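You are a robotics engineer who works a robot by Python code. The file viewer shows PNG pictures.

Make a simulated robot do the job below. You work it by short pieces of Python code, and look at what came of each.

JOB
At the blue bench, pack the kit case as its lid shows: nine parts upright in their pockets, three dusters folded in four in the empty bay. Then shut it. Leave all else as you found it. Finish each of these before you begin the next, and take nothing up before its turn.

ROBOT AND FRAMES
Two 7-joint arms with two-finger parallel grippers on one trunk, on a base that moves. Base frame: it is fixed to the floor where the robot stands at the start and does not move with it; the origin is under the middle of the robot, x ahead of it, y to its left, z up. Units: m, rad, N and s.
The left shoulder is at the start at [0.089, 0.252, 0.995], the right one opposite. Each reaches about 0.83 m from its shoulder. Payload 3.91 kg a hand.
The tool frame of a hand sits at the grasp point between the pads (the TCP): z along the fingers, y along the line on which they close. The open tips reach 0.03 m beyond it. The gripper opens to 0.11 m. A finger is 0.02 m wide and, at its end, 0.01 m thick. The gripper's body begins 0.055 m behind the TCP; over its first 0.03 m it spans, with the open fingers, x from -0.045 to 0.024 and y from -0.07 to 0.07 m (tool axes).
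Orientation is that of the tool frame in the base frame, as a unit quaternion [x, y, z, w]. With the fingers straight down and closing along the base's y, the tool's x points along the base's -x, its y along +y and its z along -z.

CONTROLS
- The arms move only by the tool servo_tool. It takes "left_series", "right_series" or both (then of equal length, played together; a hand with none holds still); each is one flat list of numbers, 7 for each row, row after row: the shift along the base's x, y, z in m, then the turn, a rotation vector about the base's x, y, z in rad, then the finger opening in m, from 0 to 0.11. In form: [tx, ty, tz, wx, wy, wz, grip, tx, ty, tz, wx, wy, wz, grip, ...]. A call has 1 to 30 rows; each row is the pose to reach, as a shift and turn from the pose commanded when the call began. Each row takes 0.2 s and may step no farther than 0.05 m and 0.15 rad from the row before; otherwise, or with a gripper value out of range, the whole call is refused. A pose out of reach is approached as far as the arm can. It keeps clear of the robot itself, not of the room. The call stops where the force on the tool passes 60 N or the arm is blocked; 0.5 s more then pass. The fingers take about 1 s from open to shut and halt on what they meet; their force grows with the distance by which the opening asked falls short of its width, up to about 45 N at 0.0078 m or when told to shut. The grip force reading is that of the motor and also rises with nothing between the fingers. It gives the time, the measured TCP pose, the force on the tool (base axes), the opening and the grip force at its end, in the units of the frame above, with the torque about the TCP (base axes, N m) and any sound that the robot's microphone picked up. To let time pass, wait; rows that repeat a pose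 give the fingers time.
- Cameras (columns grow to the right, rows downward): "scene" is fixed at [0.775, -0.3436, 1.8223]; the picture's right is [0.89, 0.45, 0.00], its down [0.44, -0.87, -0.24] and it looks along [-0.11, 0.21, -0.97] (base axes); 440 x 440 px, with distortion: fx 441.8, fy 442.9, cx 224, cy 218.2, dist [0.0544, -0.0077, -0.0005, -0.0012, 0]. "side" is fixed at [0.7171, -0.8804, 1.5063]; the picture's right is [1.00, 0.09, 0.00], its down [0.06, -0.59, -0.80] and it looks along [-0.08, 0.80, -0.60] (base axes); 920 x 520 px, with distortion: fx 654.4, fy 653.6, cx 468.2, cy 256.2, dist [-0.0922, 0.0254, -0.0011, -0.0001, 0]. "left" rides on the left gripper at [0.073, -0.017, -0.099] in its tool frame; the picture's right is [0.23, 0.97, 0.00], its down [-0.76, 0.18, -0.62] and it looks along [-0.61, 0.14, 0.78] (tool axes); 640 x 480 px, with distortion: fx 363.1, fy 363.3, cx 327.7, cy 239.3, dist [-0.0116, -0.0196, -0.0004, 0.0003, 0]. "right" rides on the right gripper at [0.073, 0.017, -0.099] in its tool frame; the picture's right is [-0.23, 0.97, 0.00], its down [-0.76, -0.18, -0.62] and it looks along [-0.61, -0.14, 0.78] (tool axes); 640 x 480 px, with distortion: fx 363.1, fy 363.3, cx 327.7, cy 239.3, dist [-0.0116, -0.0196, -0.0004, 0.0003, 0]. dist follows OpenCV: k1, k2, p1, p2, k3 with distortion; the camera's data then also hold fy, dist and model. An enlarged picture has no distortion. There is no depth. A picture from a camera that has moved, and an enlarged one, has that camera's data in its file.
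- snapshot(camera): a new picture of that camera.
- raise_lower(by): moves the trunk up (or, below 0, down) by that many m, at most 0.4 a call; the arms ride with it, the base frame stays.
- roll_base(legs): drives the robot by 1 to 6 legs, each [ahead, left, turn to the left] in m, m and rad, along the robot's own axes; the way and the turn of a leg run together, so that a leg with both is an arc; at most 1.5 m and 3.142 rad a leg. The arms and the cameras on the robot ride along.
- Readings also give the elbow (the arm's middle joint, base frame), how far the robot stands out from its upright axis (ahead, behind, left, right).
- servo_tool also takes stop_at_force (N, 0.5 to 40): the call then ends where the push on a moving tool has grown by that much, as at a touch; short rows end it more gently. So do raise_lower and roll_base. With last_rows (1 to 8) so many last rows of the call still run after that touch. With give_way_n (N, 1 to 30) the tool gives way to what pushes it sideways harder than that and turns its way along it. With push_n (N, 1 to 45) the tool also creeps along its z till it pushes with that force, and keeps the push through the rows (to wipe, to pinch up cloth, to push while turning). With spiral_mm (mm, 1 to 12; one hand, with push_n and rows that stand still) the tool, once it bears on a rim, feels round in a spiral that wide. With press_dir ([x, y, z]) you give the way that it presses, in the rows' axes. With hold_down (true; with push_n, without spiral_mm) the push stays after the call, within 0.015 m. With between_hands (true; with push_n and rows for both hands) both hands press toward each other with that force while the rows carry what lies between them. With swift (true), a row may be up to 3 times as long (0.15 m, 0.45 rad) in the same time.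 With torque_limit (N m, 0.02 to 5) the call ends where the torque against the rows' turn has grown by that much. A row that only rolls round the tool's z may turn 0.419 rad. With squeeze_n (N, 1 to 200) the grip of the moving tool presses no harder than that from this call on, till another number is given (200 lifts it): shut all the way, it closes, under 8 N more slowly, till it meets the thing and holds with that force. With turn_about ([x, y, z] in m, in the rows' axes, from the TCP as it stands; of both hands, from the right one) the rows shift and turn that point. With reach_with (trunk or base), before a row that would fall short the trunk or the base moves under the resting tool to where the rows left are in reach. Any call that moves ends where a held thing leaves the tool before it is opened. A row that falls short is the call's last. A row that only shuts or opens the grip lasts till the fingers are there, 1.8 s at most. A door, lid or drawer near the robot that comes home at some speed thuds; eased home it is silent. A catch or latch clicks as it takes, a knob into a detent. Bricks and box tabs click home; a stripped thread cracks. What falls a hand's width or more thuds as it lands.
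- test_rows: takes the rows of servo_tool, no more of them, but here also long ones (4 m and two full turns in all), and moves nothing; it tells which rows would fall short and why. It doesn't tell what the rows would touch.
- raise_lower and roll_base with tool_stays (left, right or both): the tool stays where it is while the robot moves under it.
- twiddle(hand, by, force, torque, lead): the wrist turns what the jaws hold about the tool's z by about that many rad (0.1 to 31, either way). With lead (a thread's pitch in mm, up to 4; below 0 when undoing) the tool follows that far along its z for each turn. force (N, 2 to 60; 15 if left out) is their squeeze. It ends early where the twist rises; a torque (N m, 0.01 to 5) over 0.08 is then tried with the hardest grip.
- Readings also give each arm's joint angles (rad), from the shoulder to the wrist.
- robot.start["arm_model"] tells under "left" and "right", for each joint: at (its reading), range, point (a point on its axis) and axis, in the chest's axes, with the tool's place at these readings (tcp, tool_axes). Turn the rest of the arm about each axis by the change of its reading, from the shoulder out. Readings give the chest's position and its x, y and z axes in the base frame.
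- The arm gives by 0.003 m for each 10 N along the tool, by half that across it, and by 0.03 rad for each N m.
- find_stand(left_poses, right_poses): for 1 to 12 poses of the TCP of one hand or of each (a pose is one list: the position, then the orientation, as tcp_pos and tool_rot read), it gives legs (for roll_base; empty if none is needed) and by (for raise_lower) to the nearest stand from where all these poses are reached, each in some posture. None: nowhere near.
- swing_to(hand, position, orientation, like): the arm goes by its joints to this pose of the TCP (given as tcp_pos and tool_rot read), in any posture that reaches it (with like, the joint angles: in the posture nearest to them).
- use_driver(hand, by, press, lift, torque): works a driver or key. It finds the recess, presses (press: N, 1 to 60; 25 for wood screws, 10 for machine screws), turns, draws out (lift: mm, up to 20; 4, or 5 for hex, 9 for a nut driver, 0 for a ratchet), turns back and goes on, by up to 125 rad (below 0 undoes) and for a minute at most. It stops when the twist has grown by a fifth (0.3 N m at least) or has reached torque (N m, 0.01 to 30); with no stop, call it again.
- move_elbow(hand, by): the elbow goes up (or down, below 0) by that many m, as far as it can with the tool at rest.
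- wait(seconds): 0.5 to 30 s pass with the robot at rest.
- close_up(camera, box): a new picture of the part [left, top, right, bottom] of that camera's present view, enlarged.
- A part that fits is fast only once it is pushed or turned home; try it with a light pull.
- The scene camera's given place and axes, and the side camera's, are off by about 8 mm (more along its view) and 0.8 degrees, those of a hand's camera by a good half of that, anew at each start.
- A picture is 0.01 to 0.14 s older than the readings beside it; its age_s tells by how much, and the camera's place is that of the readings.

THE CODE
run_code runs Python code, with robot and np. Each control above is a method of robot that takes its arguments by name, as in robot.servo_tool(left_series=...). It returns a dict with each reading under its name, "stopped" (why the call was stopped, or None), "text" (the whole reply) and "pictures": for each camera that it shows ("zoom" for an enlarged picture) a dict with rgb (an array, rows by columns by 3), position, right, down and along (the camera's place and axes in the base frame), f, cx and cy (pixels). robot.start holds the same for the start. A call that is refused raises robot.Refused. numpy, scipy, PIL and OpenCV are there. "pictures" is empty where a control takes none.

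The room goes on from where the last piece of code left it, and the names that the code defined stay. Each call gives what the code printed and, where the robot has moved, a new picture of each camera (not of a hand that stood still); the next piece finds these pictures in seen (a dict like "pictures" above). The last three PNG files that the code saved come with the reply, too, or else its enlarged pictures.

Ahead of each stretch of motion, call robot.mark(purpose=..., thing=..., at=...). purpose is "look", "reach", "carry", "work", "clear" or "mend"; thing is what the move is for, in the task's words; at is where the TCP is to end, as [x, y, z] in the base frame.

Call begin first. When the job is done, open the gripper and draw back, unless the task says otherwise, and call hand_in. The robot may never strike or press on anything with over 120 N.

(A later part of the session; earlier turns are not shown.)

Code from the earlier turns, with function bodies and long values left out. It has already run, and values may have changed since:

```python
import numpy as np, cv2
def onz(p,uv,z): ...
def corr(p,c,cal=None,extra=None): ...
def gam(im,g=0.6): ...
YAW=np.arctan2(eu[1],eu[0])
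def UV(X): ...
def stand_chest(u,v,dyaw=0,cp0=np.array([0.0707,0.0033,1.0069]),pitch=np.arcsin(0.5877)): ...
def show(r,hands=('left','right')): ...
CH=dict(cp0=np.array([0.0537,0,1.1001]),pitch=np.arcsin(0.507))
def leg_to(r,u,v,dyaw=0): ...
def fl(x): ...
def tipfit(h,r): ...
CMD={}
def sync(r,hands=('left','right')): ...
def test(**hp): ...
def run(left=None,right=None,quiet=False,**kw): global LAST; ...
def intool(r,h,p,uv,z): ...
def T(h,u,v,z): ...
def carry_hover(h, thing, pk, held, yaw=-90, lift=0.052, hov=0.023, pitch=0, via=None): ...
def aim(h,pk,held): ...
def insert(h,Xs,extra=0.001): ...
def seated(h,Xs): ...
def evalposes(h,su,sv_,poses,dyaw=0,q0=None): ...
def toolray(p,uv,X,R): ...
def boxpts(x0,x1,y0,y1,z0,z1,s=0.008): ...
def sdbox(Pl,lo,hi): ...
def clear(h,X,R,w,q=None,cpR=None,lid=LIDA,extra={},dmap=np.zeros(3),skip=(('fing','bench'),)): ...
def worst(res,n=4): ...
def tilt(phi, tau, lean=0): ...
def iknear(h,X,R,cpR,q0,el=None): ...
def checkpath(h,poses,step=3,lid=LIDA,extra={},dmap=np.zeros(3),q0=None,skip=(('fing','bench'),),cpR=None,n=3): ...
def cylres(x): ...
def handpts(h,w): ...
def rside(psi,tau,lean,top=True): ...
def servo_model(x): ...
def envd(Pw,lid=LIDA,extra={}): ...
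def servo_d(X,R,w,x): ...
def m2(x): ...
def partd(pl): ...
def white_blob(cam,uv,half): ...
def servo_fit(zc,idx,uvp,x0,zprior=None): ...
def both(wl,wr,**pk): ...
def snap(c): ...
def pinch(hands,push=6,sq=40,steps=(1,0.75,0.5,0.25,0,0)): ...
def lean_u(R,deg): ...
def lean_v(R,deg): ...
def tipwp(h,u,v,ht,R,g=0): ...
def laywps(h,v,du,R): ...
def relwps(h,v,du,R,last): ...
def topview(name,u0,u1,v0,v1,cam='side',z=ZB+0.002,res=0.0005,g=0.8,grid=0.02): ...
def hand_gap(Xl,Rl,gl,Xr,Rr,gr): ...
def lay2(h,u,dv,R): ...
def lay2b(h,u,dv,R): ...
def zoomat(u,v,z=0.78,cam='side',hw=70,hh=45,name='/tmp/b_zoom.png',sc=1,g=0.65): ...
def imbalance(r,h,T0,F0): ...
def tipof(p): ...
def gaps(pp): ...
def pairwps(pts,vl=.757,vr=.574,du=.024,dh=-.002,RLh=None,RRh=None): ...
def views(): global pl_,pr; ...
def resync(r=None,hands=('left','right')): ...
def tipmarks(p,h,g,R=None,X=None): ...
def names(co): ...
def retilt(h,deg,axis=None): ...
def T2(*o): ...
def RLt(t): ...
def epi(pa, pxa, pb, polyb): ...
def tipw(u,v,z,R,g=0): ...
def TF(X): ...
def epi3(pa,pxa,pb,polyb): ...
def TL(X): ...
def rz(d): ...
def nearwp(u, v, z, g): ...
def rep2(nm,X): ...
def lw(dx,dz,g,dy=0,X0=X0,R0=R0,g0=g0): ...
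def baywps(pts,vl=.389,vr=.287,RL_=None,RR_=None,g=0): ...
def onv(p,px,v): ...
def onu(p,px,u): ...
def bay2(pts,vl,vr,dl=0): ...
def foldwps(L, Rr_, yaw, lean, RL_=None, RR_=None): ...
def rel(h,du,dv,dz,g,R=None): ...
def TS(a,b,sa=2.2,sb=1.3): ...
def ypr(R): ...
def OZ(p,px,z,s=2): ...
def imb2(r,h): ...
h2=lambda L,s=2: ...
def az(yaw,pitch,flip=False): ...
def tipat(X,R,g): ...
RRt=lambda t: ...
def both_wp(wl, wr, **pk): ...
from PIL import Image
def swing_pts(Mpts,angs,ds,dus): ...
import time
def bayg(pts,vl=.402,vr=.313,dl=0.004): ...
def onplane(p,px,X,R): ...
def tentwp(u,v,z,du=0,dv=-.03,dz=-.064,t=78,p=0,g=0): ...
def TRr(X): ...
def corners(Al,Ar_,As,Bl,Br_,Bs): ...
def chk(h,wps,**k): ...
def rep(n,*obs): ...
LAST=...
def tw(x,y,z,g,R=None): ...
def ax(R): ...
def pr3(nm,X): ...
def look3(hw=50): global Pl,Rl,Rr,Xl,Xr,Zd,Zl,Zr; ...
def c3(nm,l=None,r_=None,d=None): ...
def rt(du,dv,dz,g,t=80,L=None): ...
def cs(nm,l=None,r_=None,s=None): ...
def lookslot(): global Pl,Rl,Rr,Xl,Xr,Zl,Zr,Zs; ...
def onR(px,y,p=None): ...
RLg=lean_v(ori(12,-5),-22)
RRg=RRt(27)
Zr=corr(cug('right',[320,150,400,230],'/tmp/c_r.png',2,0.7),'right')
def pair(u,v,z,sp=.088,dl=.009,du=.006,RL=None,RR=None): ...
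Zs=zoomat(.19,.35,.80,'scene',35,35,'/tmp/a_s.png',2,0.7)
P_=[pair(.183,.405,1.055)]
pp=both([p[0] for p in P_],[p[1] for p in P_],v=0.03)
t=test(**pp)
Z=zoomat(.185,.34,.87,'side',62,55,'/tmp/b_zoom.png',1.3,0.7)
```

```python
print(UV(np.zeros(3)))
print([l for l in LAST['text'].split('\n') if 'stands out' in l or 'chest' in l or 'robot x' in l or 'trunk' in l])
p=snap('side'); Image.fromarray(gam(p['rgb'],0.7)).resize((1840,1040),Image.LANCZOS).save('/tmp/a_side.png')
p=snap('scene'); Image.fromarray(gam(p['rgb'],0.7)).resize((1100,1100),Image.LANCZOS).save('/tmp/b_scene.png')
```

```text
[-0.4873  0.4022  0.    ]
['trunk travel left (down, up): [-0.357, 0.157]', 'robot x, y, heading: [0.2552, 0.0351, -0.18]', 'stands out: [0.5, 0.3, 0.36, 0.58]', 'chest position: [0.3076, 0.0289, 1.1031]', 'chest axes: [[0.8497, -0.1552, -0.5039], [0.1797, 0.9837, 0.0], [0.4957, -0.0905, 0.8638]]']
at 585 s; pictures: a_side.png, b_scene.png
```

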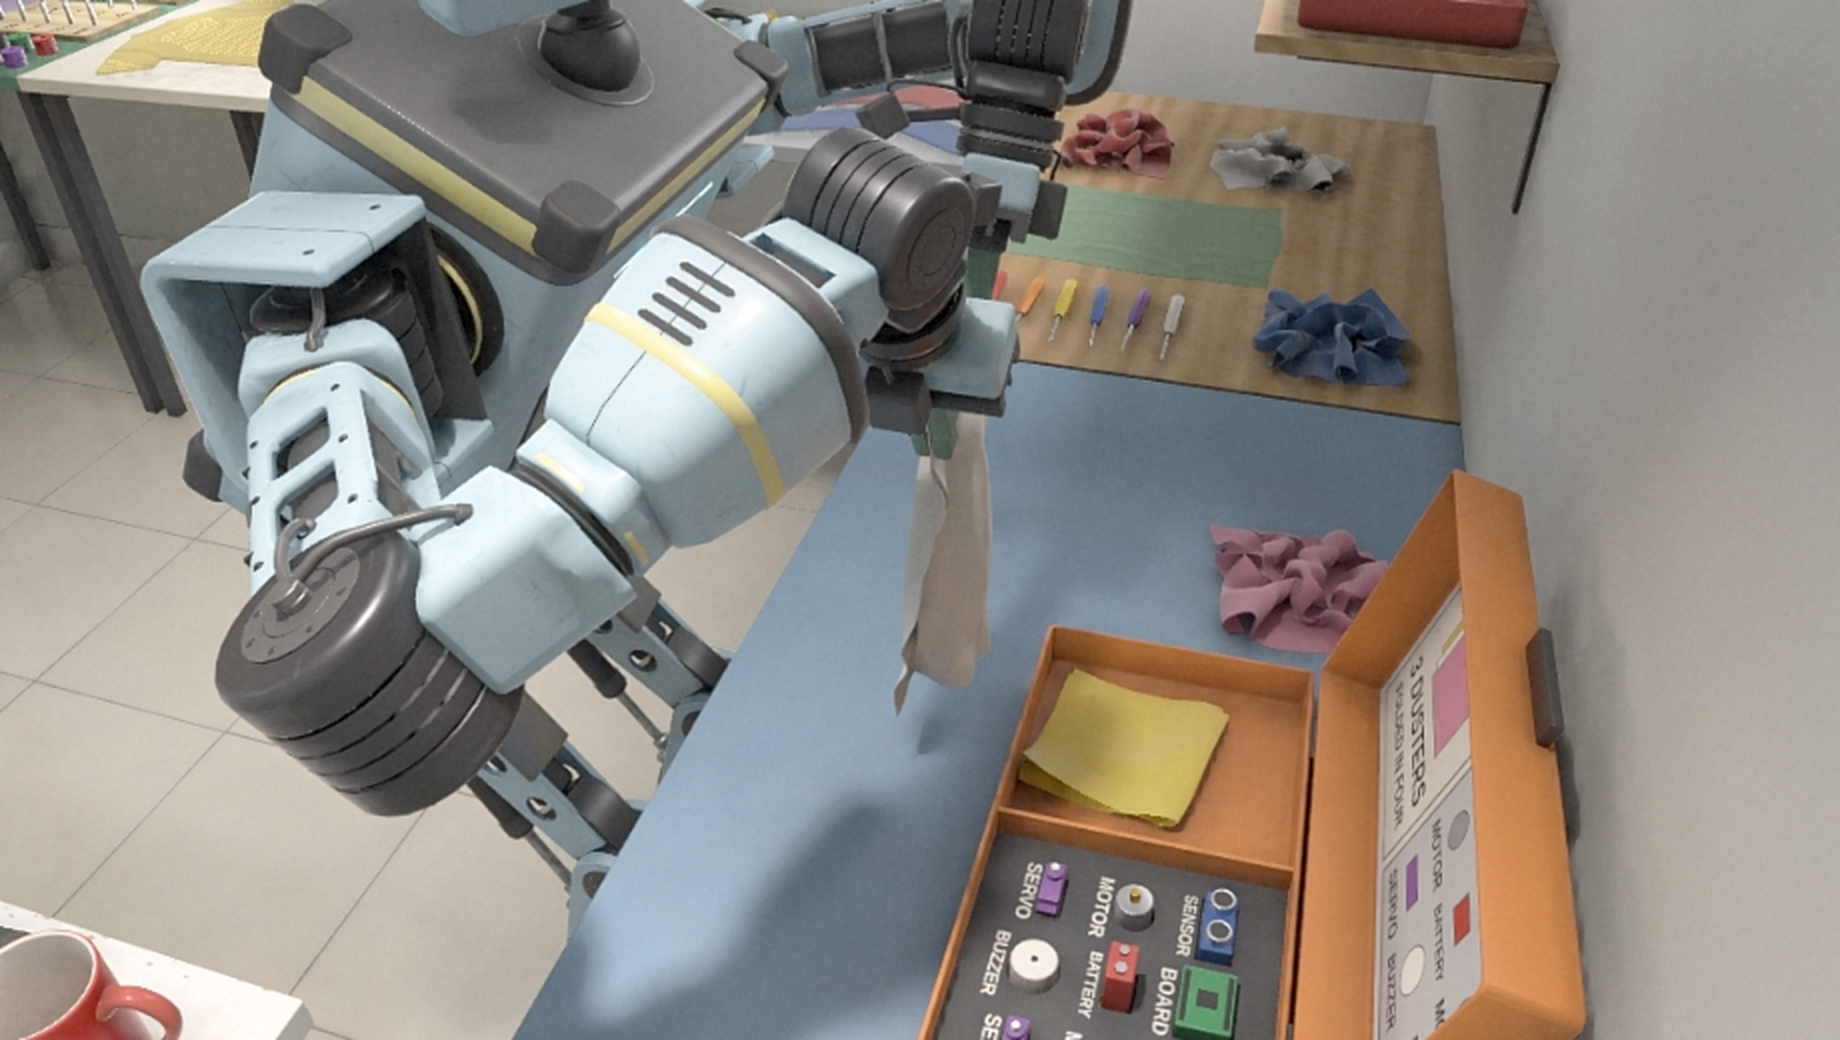

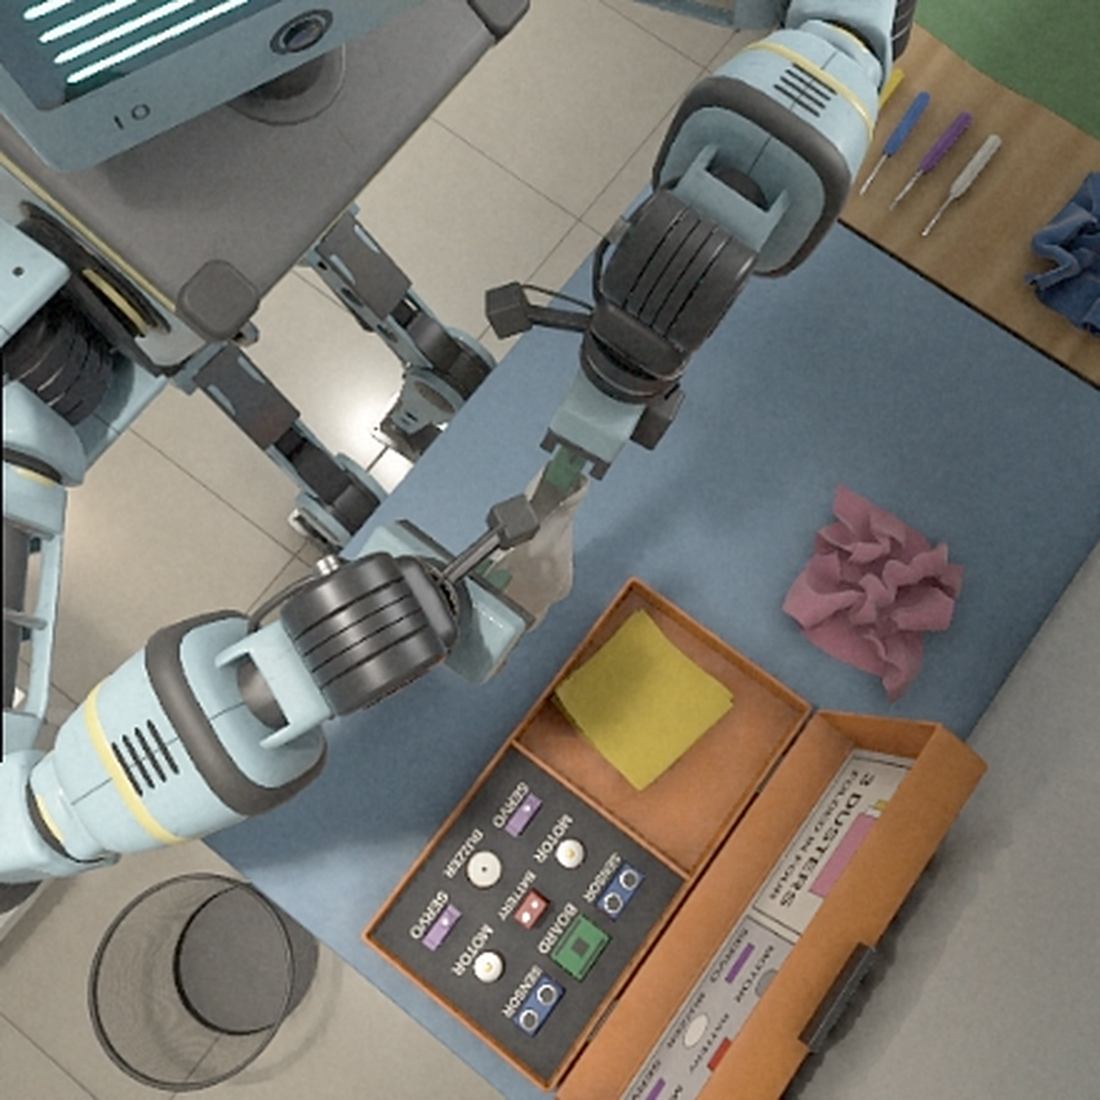

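```python
p=corr(snap('side'),'side')
for z in (.75,.8,.85,.9): print(z,'corner',np.round(UV(onz(p,(152,501),z)),2),'mug rim',np.round(UV(onz(p,(48,487),z+.1)),2))
print(CH)
ps=[pair(-.04,.405,1.03),pair(-.04,.405,.865),pair(.0,.405,.862)]
for st in [(-.40,.483),(-.42,.483),(-.42,.53)]:
    print('stand',st); cpR=stand_chest(*st,0,**CH)
    checkpath('left',[q[0] for q in ps],1,cpR=cpR,n=1); checkpath('right',[q[1] for q in ps],1,cpR=cpR,n=1)
# same poses relative to the present stand, for the robot's own test
for back in (.16,.18):
    q=[pair(-.04+back,.405,1.03),pair(-.04+back,.405,.865),pair(back+.02,.405,.862)]
    print(back,test(left=[list(a[0]) for a in q],right=[list(a[1]) for a in q]))
```

```text
0.75 corner [-0.15 -0.01  0.75] mug rim [-0.21 -0.07  0.85]
0.8 corner [-0.12 -0.03  0.8 ] mug rim [-0.17 -0.09  0.9 ]
0.85 corner [-0.08 -0.05  0.85] mug rim [-0.12 -0.11  0.95]
0.9 corner [-0.05 -0.07  0.9 ] mug rim [-0.08 -0.13  1.  ]
{'cp0': array([0.0537, 0.    , 1.1001]), 'pitch': np.float64(0.5317007169557096)}
stand (-0.4, 0.483)
0 [ -38.  415. 1054.] e0.000 m0.60 el [-0.01  0.79  1.17] [('elbow-shelf', 286)]
1 [-38. 415. 889.] e0.000 m0.50 el [-0.    0.8   1.08] [('body-bench', 152)]
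2 [  2. 415. 886.] e0.000 m0.63 el [-0.    0.8   1.08] [('body-bench', 148)]
0 [ -34.  305. 1044.] e0.000 m0.22 el [-0.15 -0.05  1.11] [('body-bench', 309)]
1 [-34. 305. 879.] e0.000 m0.15 el [-0.17 -0.06  1.05] [('body-bench', 145)]
2 [  6. 305. 876.] e0.000 m0.29 el [-0.15 -0.05  1.04] [('body-bench', 141)]
stand (-0.42, 0.483)
0 [ -38.  415. 1054.] e0.000 m0.65 el [-0.03  0.79  1.17] [('elbow-shelf', 304)]
1 [-38. 415. 889.] e0.000 m0.57 el [-0.02  0.8   1.08] [('body-bench', 152)]
2 [  2. 415. 886.] e0.000 m0.67 el [-0.02  0.8   1.08] [('body-bench', 148)]
0 [ -34.  305. 1044.] e0.000 m0.29 el [-0.16 -0.04  1.11] [('body-bench', 309)]
1 [-34. 305. 879.] e0.000 m0.22 el [-0.18 -0.05  1.04] [('body-bench', 145)]
2 [  6. 305. 876.] e0.000 m0.36 el [-0.16 -0.04  1.04] [('body-bench', 141)]
stand (-0.42, 0.53)
0 [ -38.  415. 1054.] e0.000 m0.52 el [-0.02  0.79  1.17] [('elbow-shelf', 301)]
1 [-38. 415. 889.] e0.000 m0.54 el [-0.02  0.8   1.09] [('body-bench', 152)]
2 [  2. 415. 886.] e0.000 m0.53 el [-0.02  0.8   1.08] [('body-bench', 148)]
0 [ -34.  305. 1044.] e0.000 m0.31 el [-0.2  -0.02  1.1 ] [('body-bench', 309)]
1 [-34. 305. 879.] e0.000 m0.24 el [-0.22 -0.03  1.05] [('body-bench', 145)]
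2 [  6. 305. 876.] e0.000 m0.38 el [-0.19 -0.02  1.05] [('body-bench', 141)]
0.16 every row is in reach
0.18 every row is in reach
at 585 s; pictures: scene, side
```

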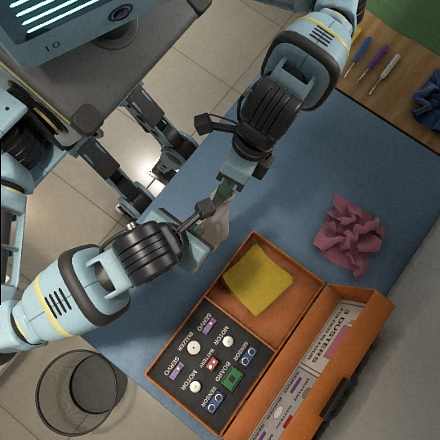

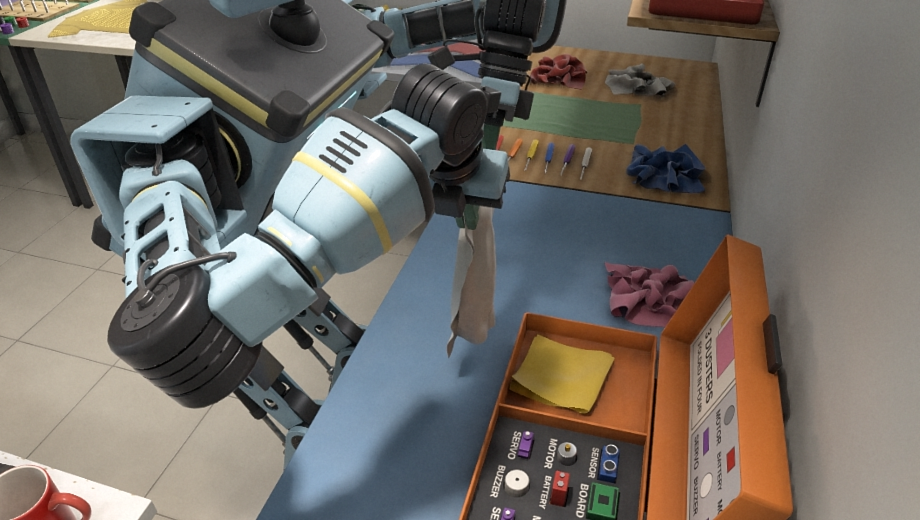

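```python
robot.mark(purpose='mend',thing='curled corner of the grey duster',at=fl(pair(-.045,.402,.855)[1][0]))
leg=leg_to(LAST,-.41,.483); print(leg)
r=robot.roll_base(legs=[leg]); sync(r); LAST=r; show(r,['left','right']); print(np.round(UV(np.array(list(r['robot x, y, heading'][:2])+[0])),3), r['robot x, y, heading'][2]-YAW)
for h in CMD: print(h,np.round(UV(tipof(CMD[h]))*1000),CMD[h][2])
assert r['stopped'] is None
P_=[pair(-.045,.402,1.035),pair(-.052,.402,.97),pair(-.042,.402,.86)]
pp=both_wp([p[0] for p in P_],[p[1] for p in P_],v=0.02,w=0.1)
print(len(pp['left']),gaps(pp)[::3]); t=test(**pp); print(t); assert 'every row' in t
r=run(**pp); time.sleep(1.5)
Z=zoomat(-.02,.34,.78,'side',90,75,'/tmp/b_zoom.png',1.3,0.7)
```

```text
[-0.16761683059345822, 0.000717180685152883, 0.0010986032597198603]
t=587.3 stopped=None
  left uvz [  18.4  417.  1078.8] ypr [  9.7  -9.4 -21.9] w 0.0018 gf 44.8 F [-0.5, -0.2, 0.5] q [ 2.32  0.23 -1.35  1.66 -1.2   1.41 -1.45] el [-0.02  0.78  1.17]
  right uvz [  21.9  306.8 1069.1] ypr [-90.1 -26.8   0. ] w 0.0021 gf 43.6 F [-0.7, 0.1, -0.4] q [ 2.17  0.96 -1.19  2.03 -1.13  1.52 -0.41] el [-0.13 -0.02  1.12]
[-0.412  0.49   0.   ] -9.860325971985939e-05
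left [  16.  407. 1055.] 0.0
right [  22.  319. 1046.] 0.0
14 [(47, 88), (48, 88), (48, 88), (48, 88), (48, 88)]
every row is in reach
t=591.3 stopped=None
  left uvz [-41.1 412.5 884.1] ypr [  9.3  -9.2 -21.9] w 0.0018 gf 45.0 F [-0.8, 0.0, 0.7] q [ 2.05  0.26 -1.64  1.97 -1.61  1.1  -1.25] el [-0.01  0.8   1.08]
  right uvz [-36.8 302.3 874.2] ypr [-89.9 -27.   -0. ] w 0.0021 gf 42.5 F [-1.0, -0.2, 0.3] q [ 1.77  1.14 -1.38  2.33 -1.55  1.15 -0.44] el [-0.18 -0.06  1.04]
   > left joints allow a turn about the tool's z of: [1.745, -4.189] | right joints allow a turn about the tool's z of: [3.316, -2.443]
at 591 s; pictures: scene, right, left, side, b_zoom.png
```

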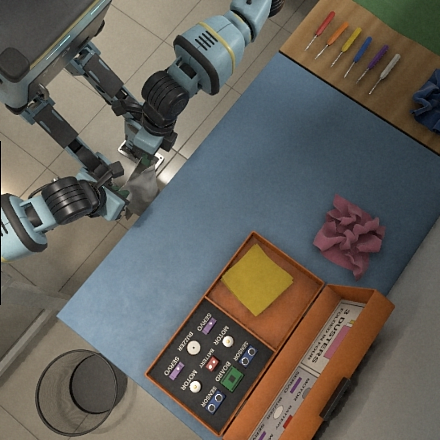

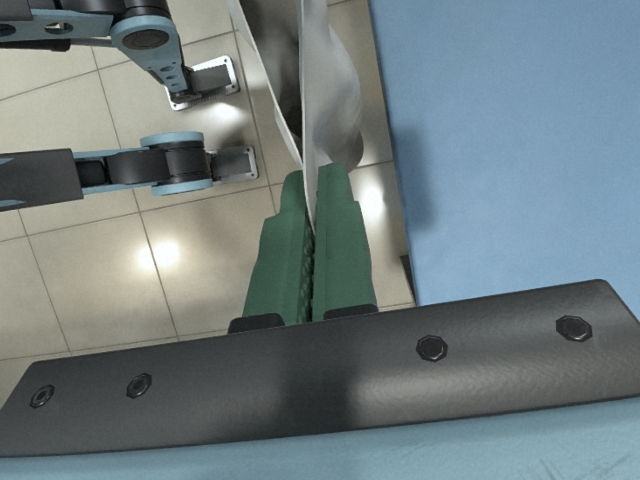

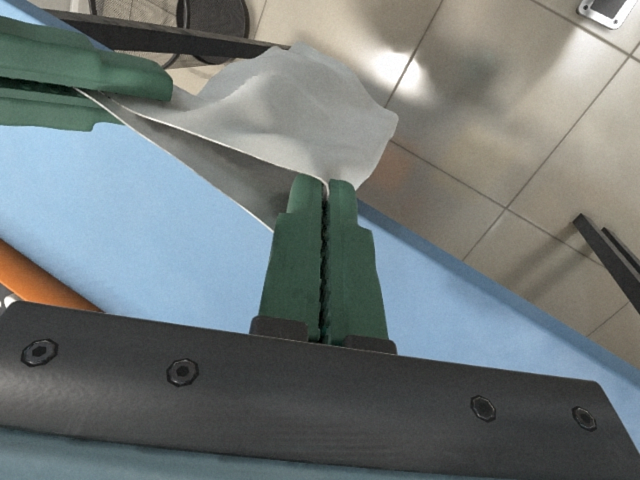

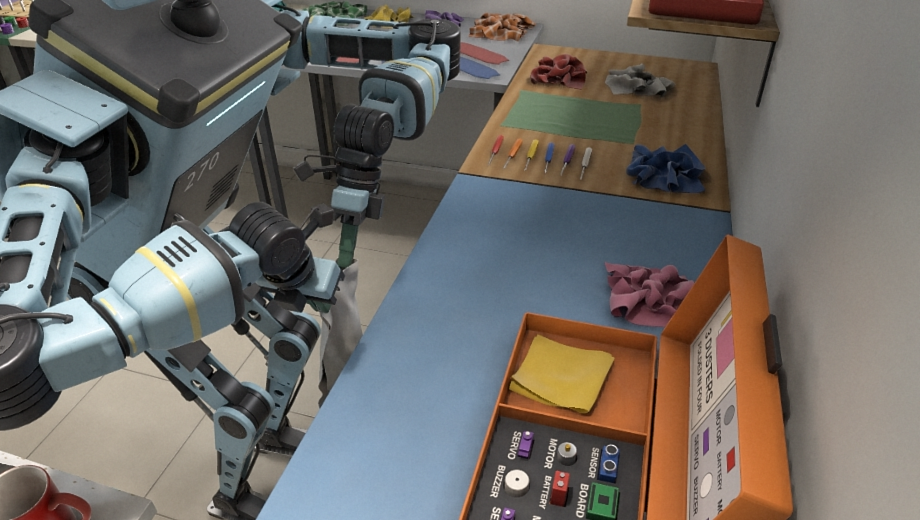

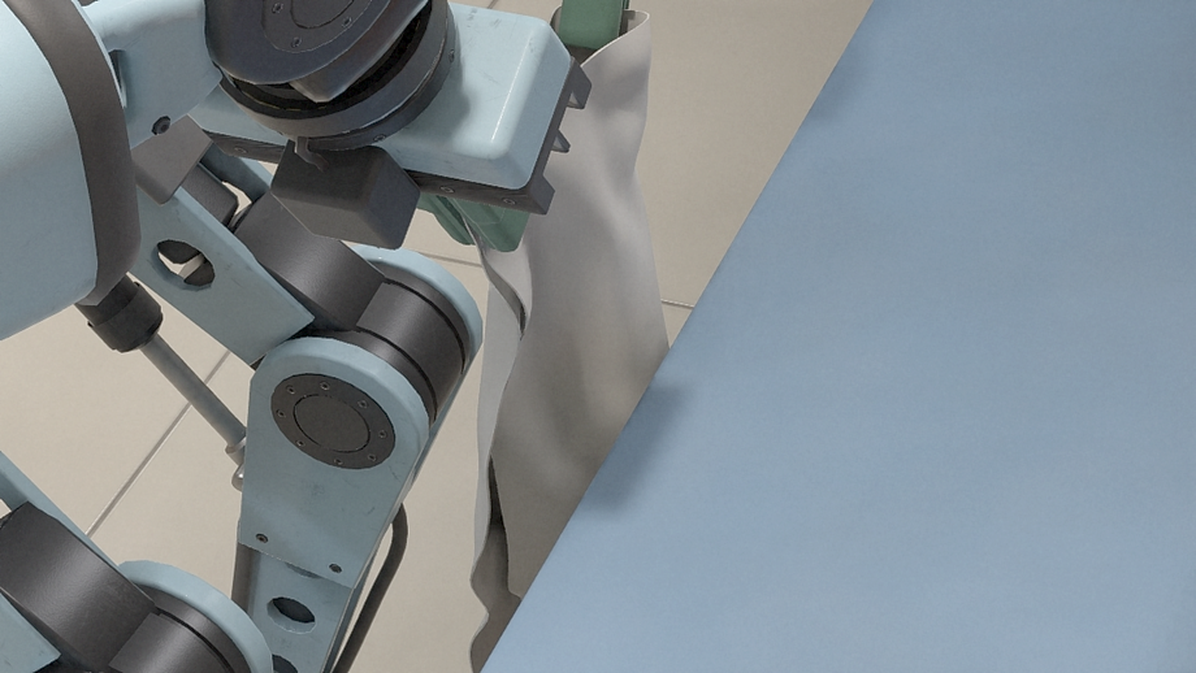

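```python
P_=[pair(-.028,.402,.83),pair(.01,.402,.818),pair(.075,.402,.818)]
pp=both_wp([p[0] for p in P_],[p[1] for p in P_],v=0.016,w=0.1)
print(len(pp['left']),gaps(pp)[::3]); t=test(**pp); print(t); assert 'every row' in t
robot.mark(purpose='work',thing='smooth the grey duster over the bench edge',at=fl(pp['right'][-1][0]))
r=run(**pp); time.sleep(1)
Z=zoomat(.0,.34,.76,'side',75,62,'/tmp/b_zoom.png',1.3,0.7)
```

```text
10 [(48, 88), (48, 88), (48, 88), (48, 88)]
every row is in reach
t=593.8 stopped=None
  left uvz [ 77.1 412.4 841.7] ypr [  9.3  -9.2 -21.9] w 0.0018 gf 45.6 F [-0.8, -1.0, 0.6] q [ 1.97  0.2  -1.64  1.51 -1.48  1.11 -1.69] el [-0.01  0.77  1.05]
  right uvz [ 80.1 301.8 832.3] ypr [-89.9 -27.3  -0.2] w 0.0021 gf 43.0 F [-0.9, 0.7, -0.3] q [ 1.76  0.92 -1.42  1.86 -1.49  1.14 -0.72] el [-0.13 -0.01  1.03]
   > left joints allow a turn about the tool's z of: [1.222, -4.712] | right joints allow a turn about the tool's z of: [3.665, -2.269]
at 595 s; pictures: scene, right, left, side, b_zoom.png
```

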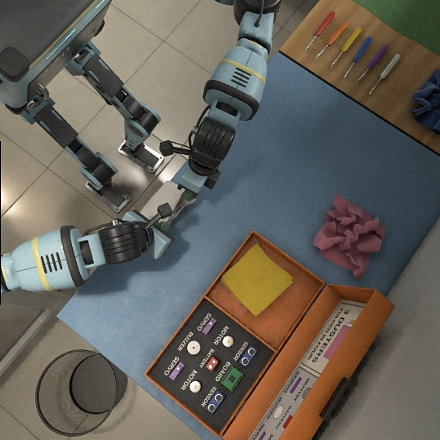

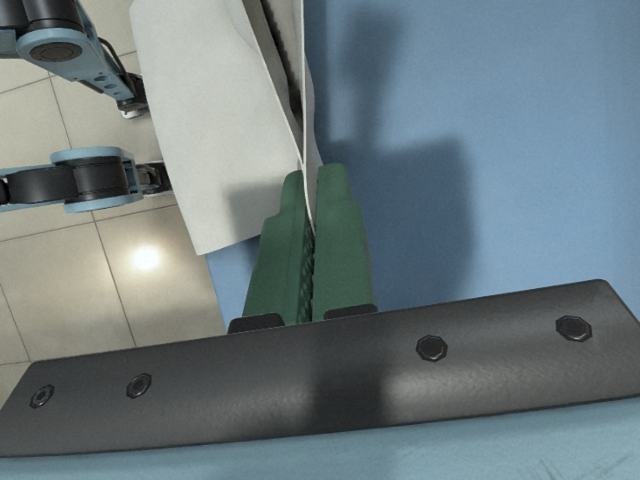

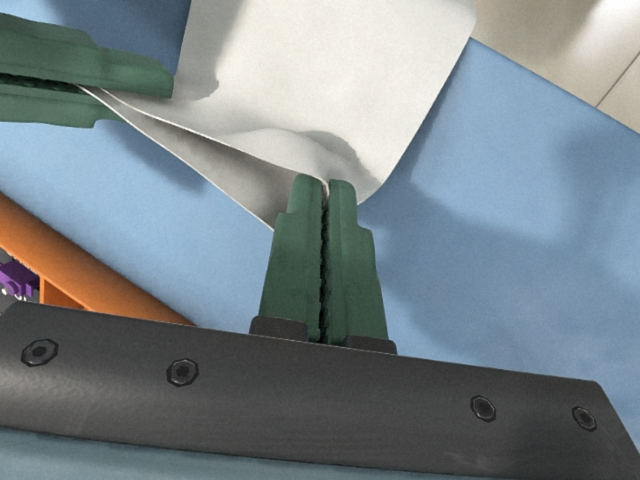

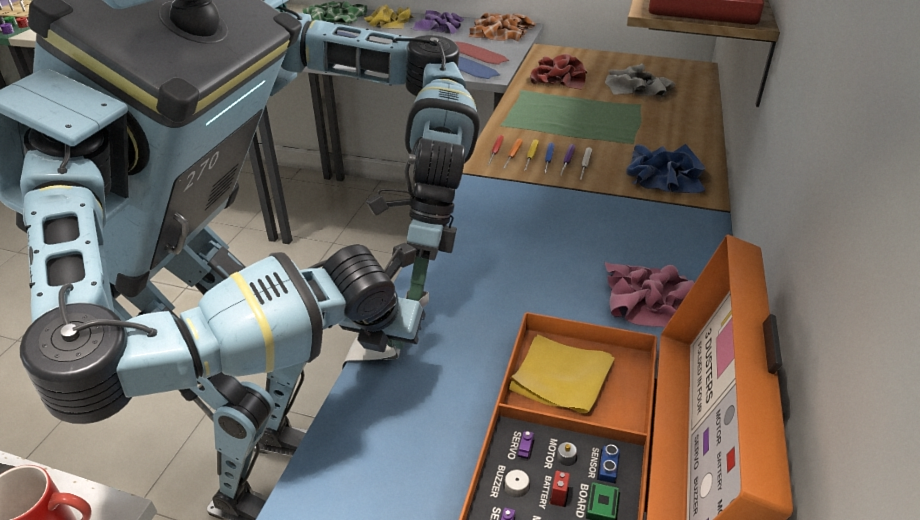

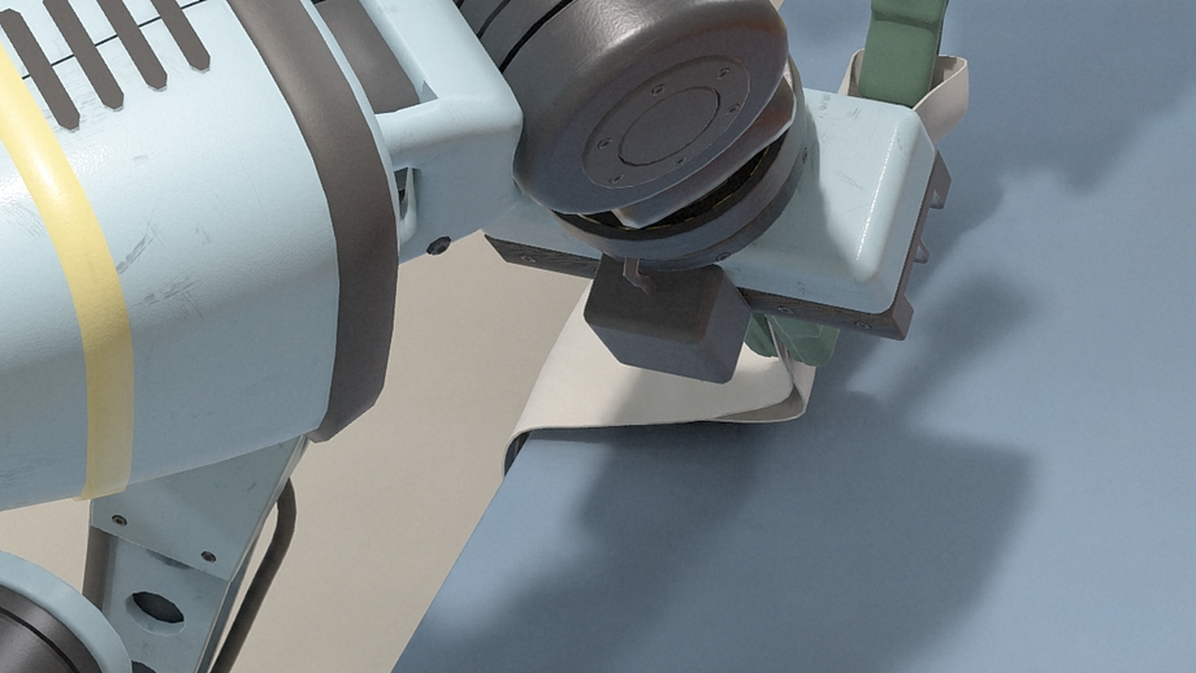

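```python
P_=[pair(.092,.402,.845)]
pp=both([p[0] for p in P_],[p[1] for p in P_],v=0.016)
t=test(**pp); assert 'every row' in t
robot.mark(purpose='carry',thing='grey duster to the bay',at=fl(pair(.26,.402,.845)[1][0]))
r=run(**pp)
leg=leg_to(LAST,-.245,.487); print(leg)
r=robot.roll_base(legs=[leg]); sync(r); LAST=r; show(r,['left','right']); print(np.round(UV(np.array(list(r['robot x, y, heading'][:2])+[0])),3), r['robot x, y, heading'][2]-YAW)
for h in CMD: print(h,np.round(UV(tipof(CMD[h]))*1000),CMD[h][2])
time.sleep(1)
Z=zoomat(.12,.34,.78,'side',85,62,'/tmp/b_zoom.png',1.3,0.7)
Zs=zoomat(.12,.35,.78,'scene',60,60,'/tmp/c_s.png',2,0.7)
```

```text
t=595.9 stopped=None
  left uvz [ 93.6 412.6 869.2] ypr [  9.2  -9.  -21.9] w 0.0018 gf 45.3 F [-1.2, -1.0, 0.4] q [ 2.01  0.19 -1.6   1.45 -1.44  1.16 -1.73] el [-0.01  0.77  1.06]
  right uvz [ 97.2 301.9 859.4] ypr [-89.9 -27.3  -0.1] w 0.0021 gf 43.5 F [-0.8, 0.8, 0.0] q [ 1.81  0.9  -1.39  1.81 -1.44  1.21 -0.73] el [-0.12 -0.01  1.03]
   > left joints allow a turn about the tool's z of: [1.222, -5.411] | right joints allow a turn about the tool's z of: [3.665, -2.269]
[0.16761275424633024, -0.0031088713905065265, 9.860325971985939e-05]
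t=603.8 stopped=None
  left uvz [260.6 410.9 869.2] ypr [  9.3  -9.1 -21.8] w 0.0018 gf 45.2 F [-0.5, -0.5, 0.6] q [ 2.01  0.18 -1.6   1.45 -1.44  1.16 -1.73] el [0.16 0.77 1.06]
  right uvz [264.2 300.6 858.9] ypr [-89.7 -27.3  -0.2] w 0.0021 gf 43.6 F [-1.0, 0.5, -0.2] q [ 1.81  0.9  -1.39  1.81 -1.44  1.21 -0.73] el [ 0.05 -0.01  1.03]
[-0.246  0.48   0.   ] 0.00890139674028012
left [258. 401. 845.] 0.0
right [264. 313. 836.] 0.0
at 604 s; pictures: scene, right, left, side, b_zoom.png, c_s.png
```

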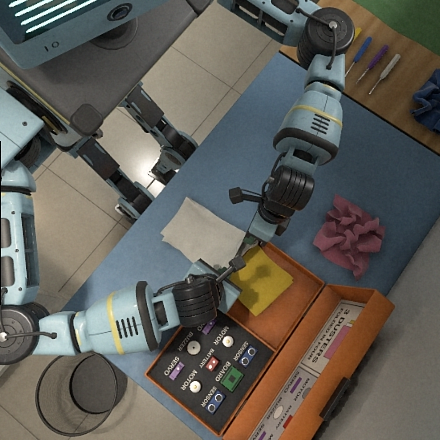

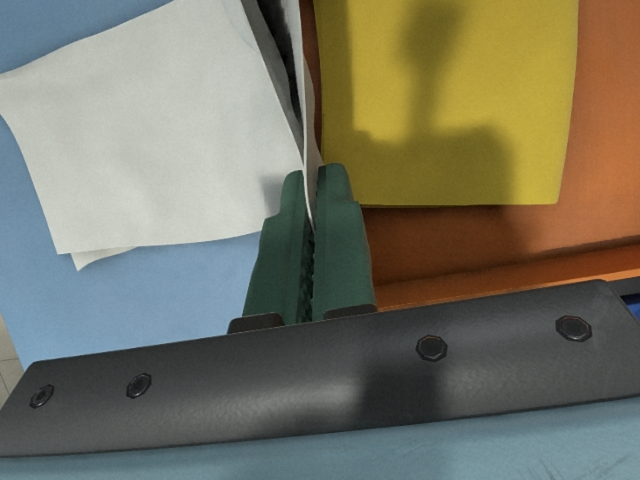

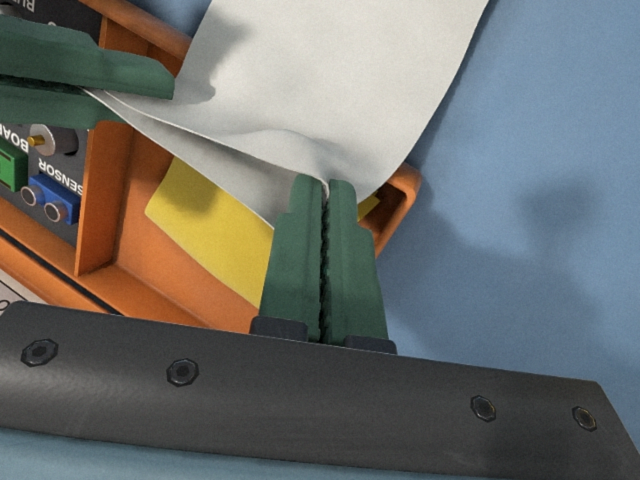

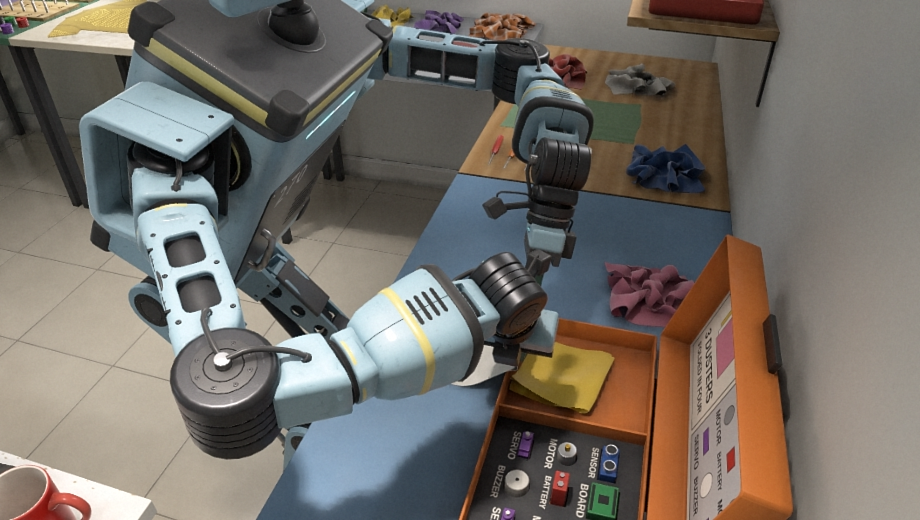

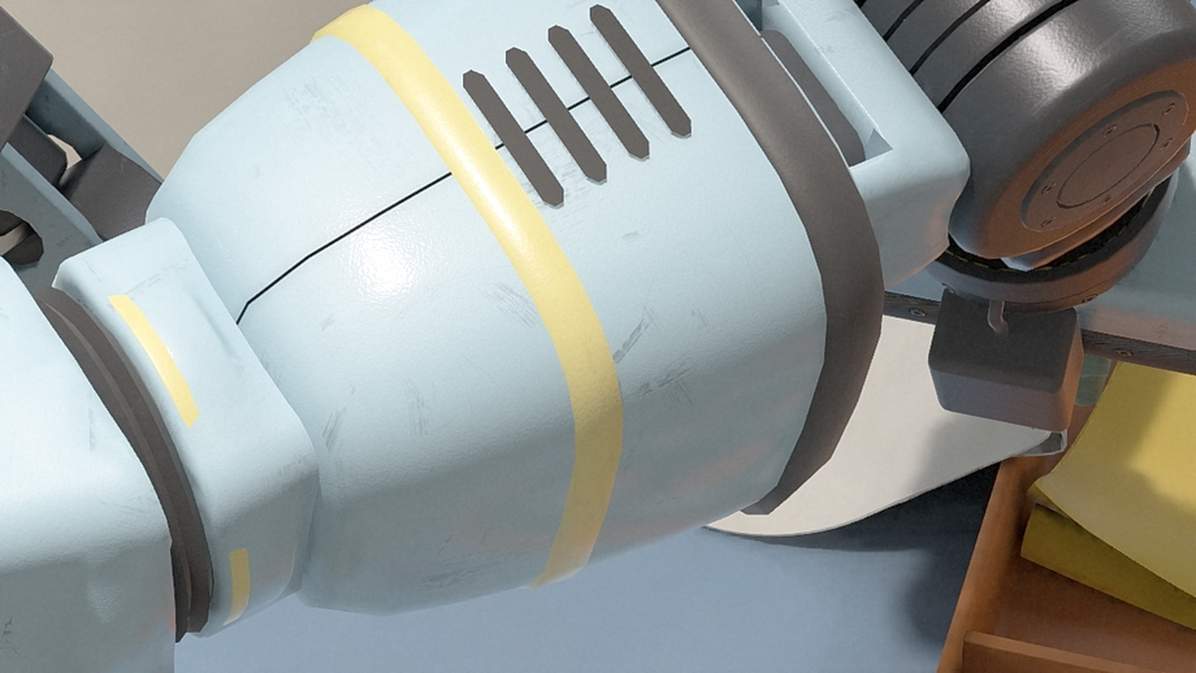

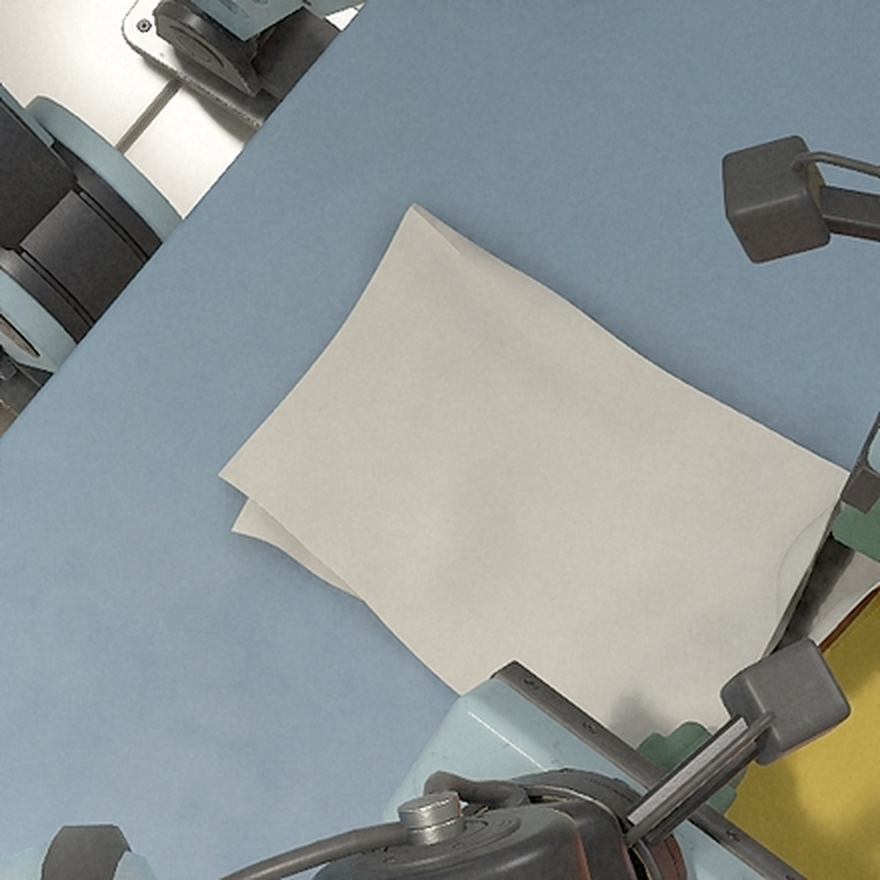

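```python
for nm,px,z in (('spine tail',(414,205),.775),('A',(219,475),.772),('B',(231,530),.772),('spine mid',(650,365),.785),('spine top',(848,470),.83),('edge mid',(460,694),.785)):
    print(nm,np.round(UV(onz(Zs,(px[0]/2,px[1]/2),z))*1000))
pr=corr(snap('right'),'right')
for nm,px,z in (('A',(57,254),.772),('B',(77,270),.772),('edge',(200,242),.79),('edge',(260,232),.81),('spine',(0,74),.775),('spine',(170,0),.795),('Y1',(559,204),.776),('Y2',(365,205),.78)):
    print(nm,np.round(UV(onz(pr,px,z))*1000))
```

```text
spine tail [ 61. 410. 775.]
A [ 67. 297. 772.]
B [ 82. 285. 772.]
spine mid [161. 412. 785.]
spine top [239. 414. 830.]
edge mid [179. 287. 785.]
A [ 73. 297. 772.]
B [ 84. 284. 772.]
edge [186. 291. 790.]
edge [229. 293. 810.]
spine [ 76. 413. 775.]
spine [206. 412. 795.]
Y1 [381. 275. 776.]
Y2 [281. 294. 780.]
at 604 s; pictures: none, as the robot has not moved
```

```python
P_=[pair(.295,.400,.905),pair(.335,.400,.972),pair(.378,.400,.956),pair(.412,.400,.918)]
pp=both_wp([p[0] for p in P_],[p[1] for p in P_],v=0.02,w=0.1)
print(len(pp['left']),gaps(pp)[::3]); t=test(**pp); print(t); assert 'every row' in t
checkpath('left',pp['left'],step=40); checkpath('right',pp['right'],step=40)
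robot.mark(purpose='carry',thing='grey duster into the bay',at=fl(pp['right'][-1][0]))
r=run(**pp); time.sleep(1.5)
Z=zoomat(.32,.34,.82,'side',80,60,'/tmp/b_zoom.png',1.3,0.7)
Zs=zoomat(.32,.34,.80,'scene',55,55,'/tmp/c_s.png',2,0.7)
```

```text
14 [(48, 88), (48, 88), (48, 88), (48, 88), (48, 88)]
left hand would fall short: row 13, 14 (row 13: the arm is stretched; short by 0.017 m and 0.0 rad; no clear posture reaches the last pose from here; it does with the base 0.1 m ahead and 0.0 to the left; it does with the tool turned by [0.017, -0.489, 0.192] rad about the base axes; with reach_with the robot looks for a place from which the rows are in reach)
Traceback (most recent call last):
  File "code389", line 3, in <module>
    print(len(pp['left']),gaps(pp)[::3]); t=test(**pp); print(t); assert 'every row' in t
                                                                         ^^^^^^^^^^^^^^^^
AssertionError
at 604 s; pictures: scene, side
```

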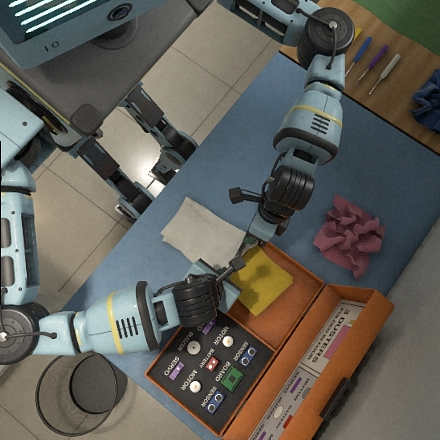

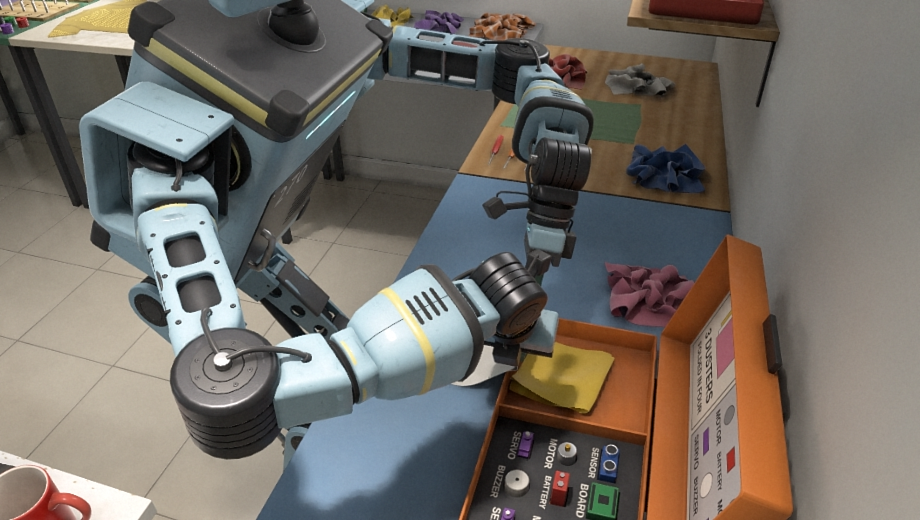

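```python
def pairl(u,v,z,aL,aR,**k): return pair(u,v,z,RL=lean_u(RLg,aL),RR=lean_u(RRg,aR),**k)
P_=[pairl(.295,.400,.905,0,0),pairl(.335,.400,.972,4,0),pairl(.378,.400,.956,10,2),pairl(.412,.400,.918,15,4)]
pp=both_wp([p[0] for p in P_],[p[1] for p in P_],v=0.02,w=0.1)
print(len(pp['left']),gaps(pp)[::3]); t=test(**pp); print(t); assert 'every row' in t
checkpath('left',pp['left'],step=40); checkpath('right',pp['right'],step=40)
robot.mark(purpose='carry',thing='grey duster into the bay',at=fl(pp['right'][-1][0]))
r=run(**pp); time.sleep(1.5)
Z=zoomat(.32,.34,.82,'side',80,60,'/tmp/b_zoom.png',1.3,0.7)
Zs=zoomat(.32,.34,.80,'scene',55,55,'/tmp/c_s.png',2,0.7)
```

```text
14 [(48, 88), (48, 88), (49, 88), (50, 88), (51, 88)]
every row is in reach
0 [267. 411. 880.] e0.000 m0.58 el [0.16 0.77 1.07] [('fing-case', 49), ('body-case', 117), ('body-bench', 142)]
13 [408. 410. 942.] e0.000 m0.38 el [0.16 0.7  1.1 ] [('body-lid', 66), ('fing-lid', 69), ('fing-case', 112)]
0 [271. 301. 870.] e0.000 m0.72 el [ 0.06 -0.01  1.04] [('fing-case', 39), ('body-case', 98), ('body-bench', 134)]
13 [416. 300. 932.] e0.000 m0.61 el [0.13 0.08 1.07] [('body-lid', 43), ('cam-lid', 84), ('fing-lid', 88)]
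t=606.9 stopped=None
  left uvz [408.1 410.4 941.4] ypr [  9.4   5.7 -24.4] w 0.0018 gf 45.2 F [-0.5, -1.4, 0.9] q [ 2.11 -0.02 -1.51  0.86 -1.46  1.21 -2.15] el [0.16 0.7  1.1 ]
  right uvz [416.3 300.3 932.3] ypr [-88.1 -26.8   4.3] w 0.0021 gf 43.2 F [-1.3, 1.1, 0.1] q [ 1.98  0.54 -1.3   1.09 -1.39  1.41 -1.06] el [0.13 0.09 1.06]
   > left joints allow a turn about the tool's z of: [0.698, -5.236] | right joints allow a turn about the tool's z of: [4.189, -1.92]
at 607 s; pictures: scene, right, left, side, b_zoom.png, c_s.png
```

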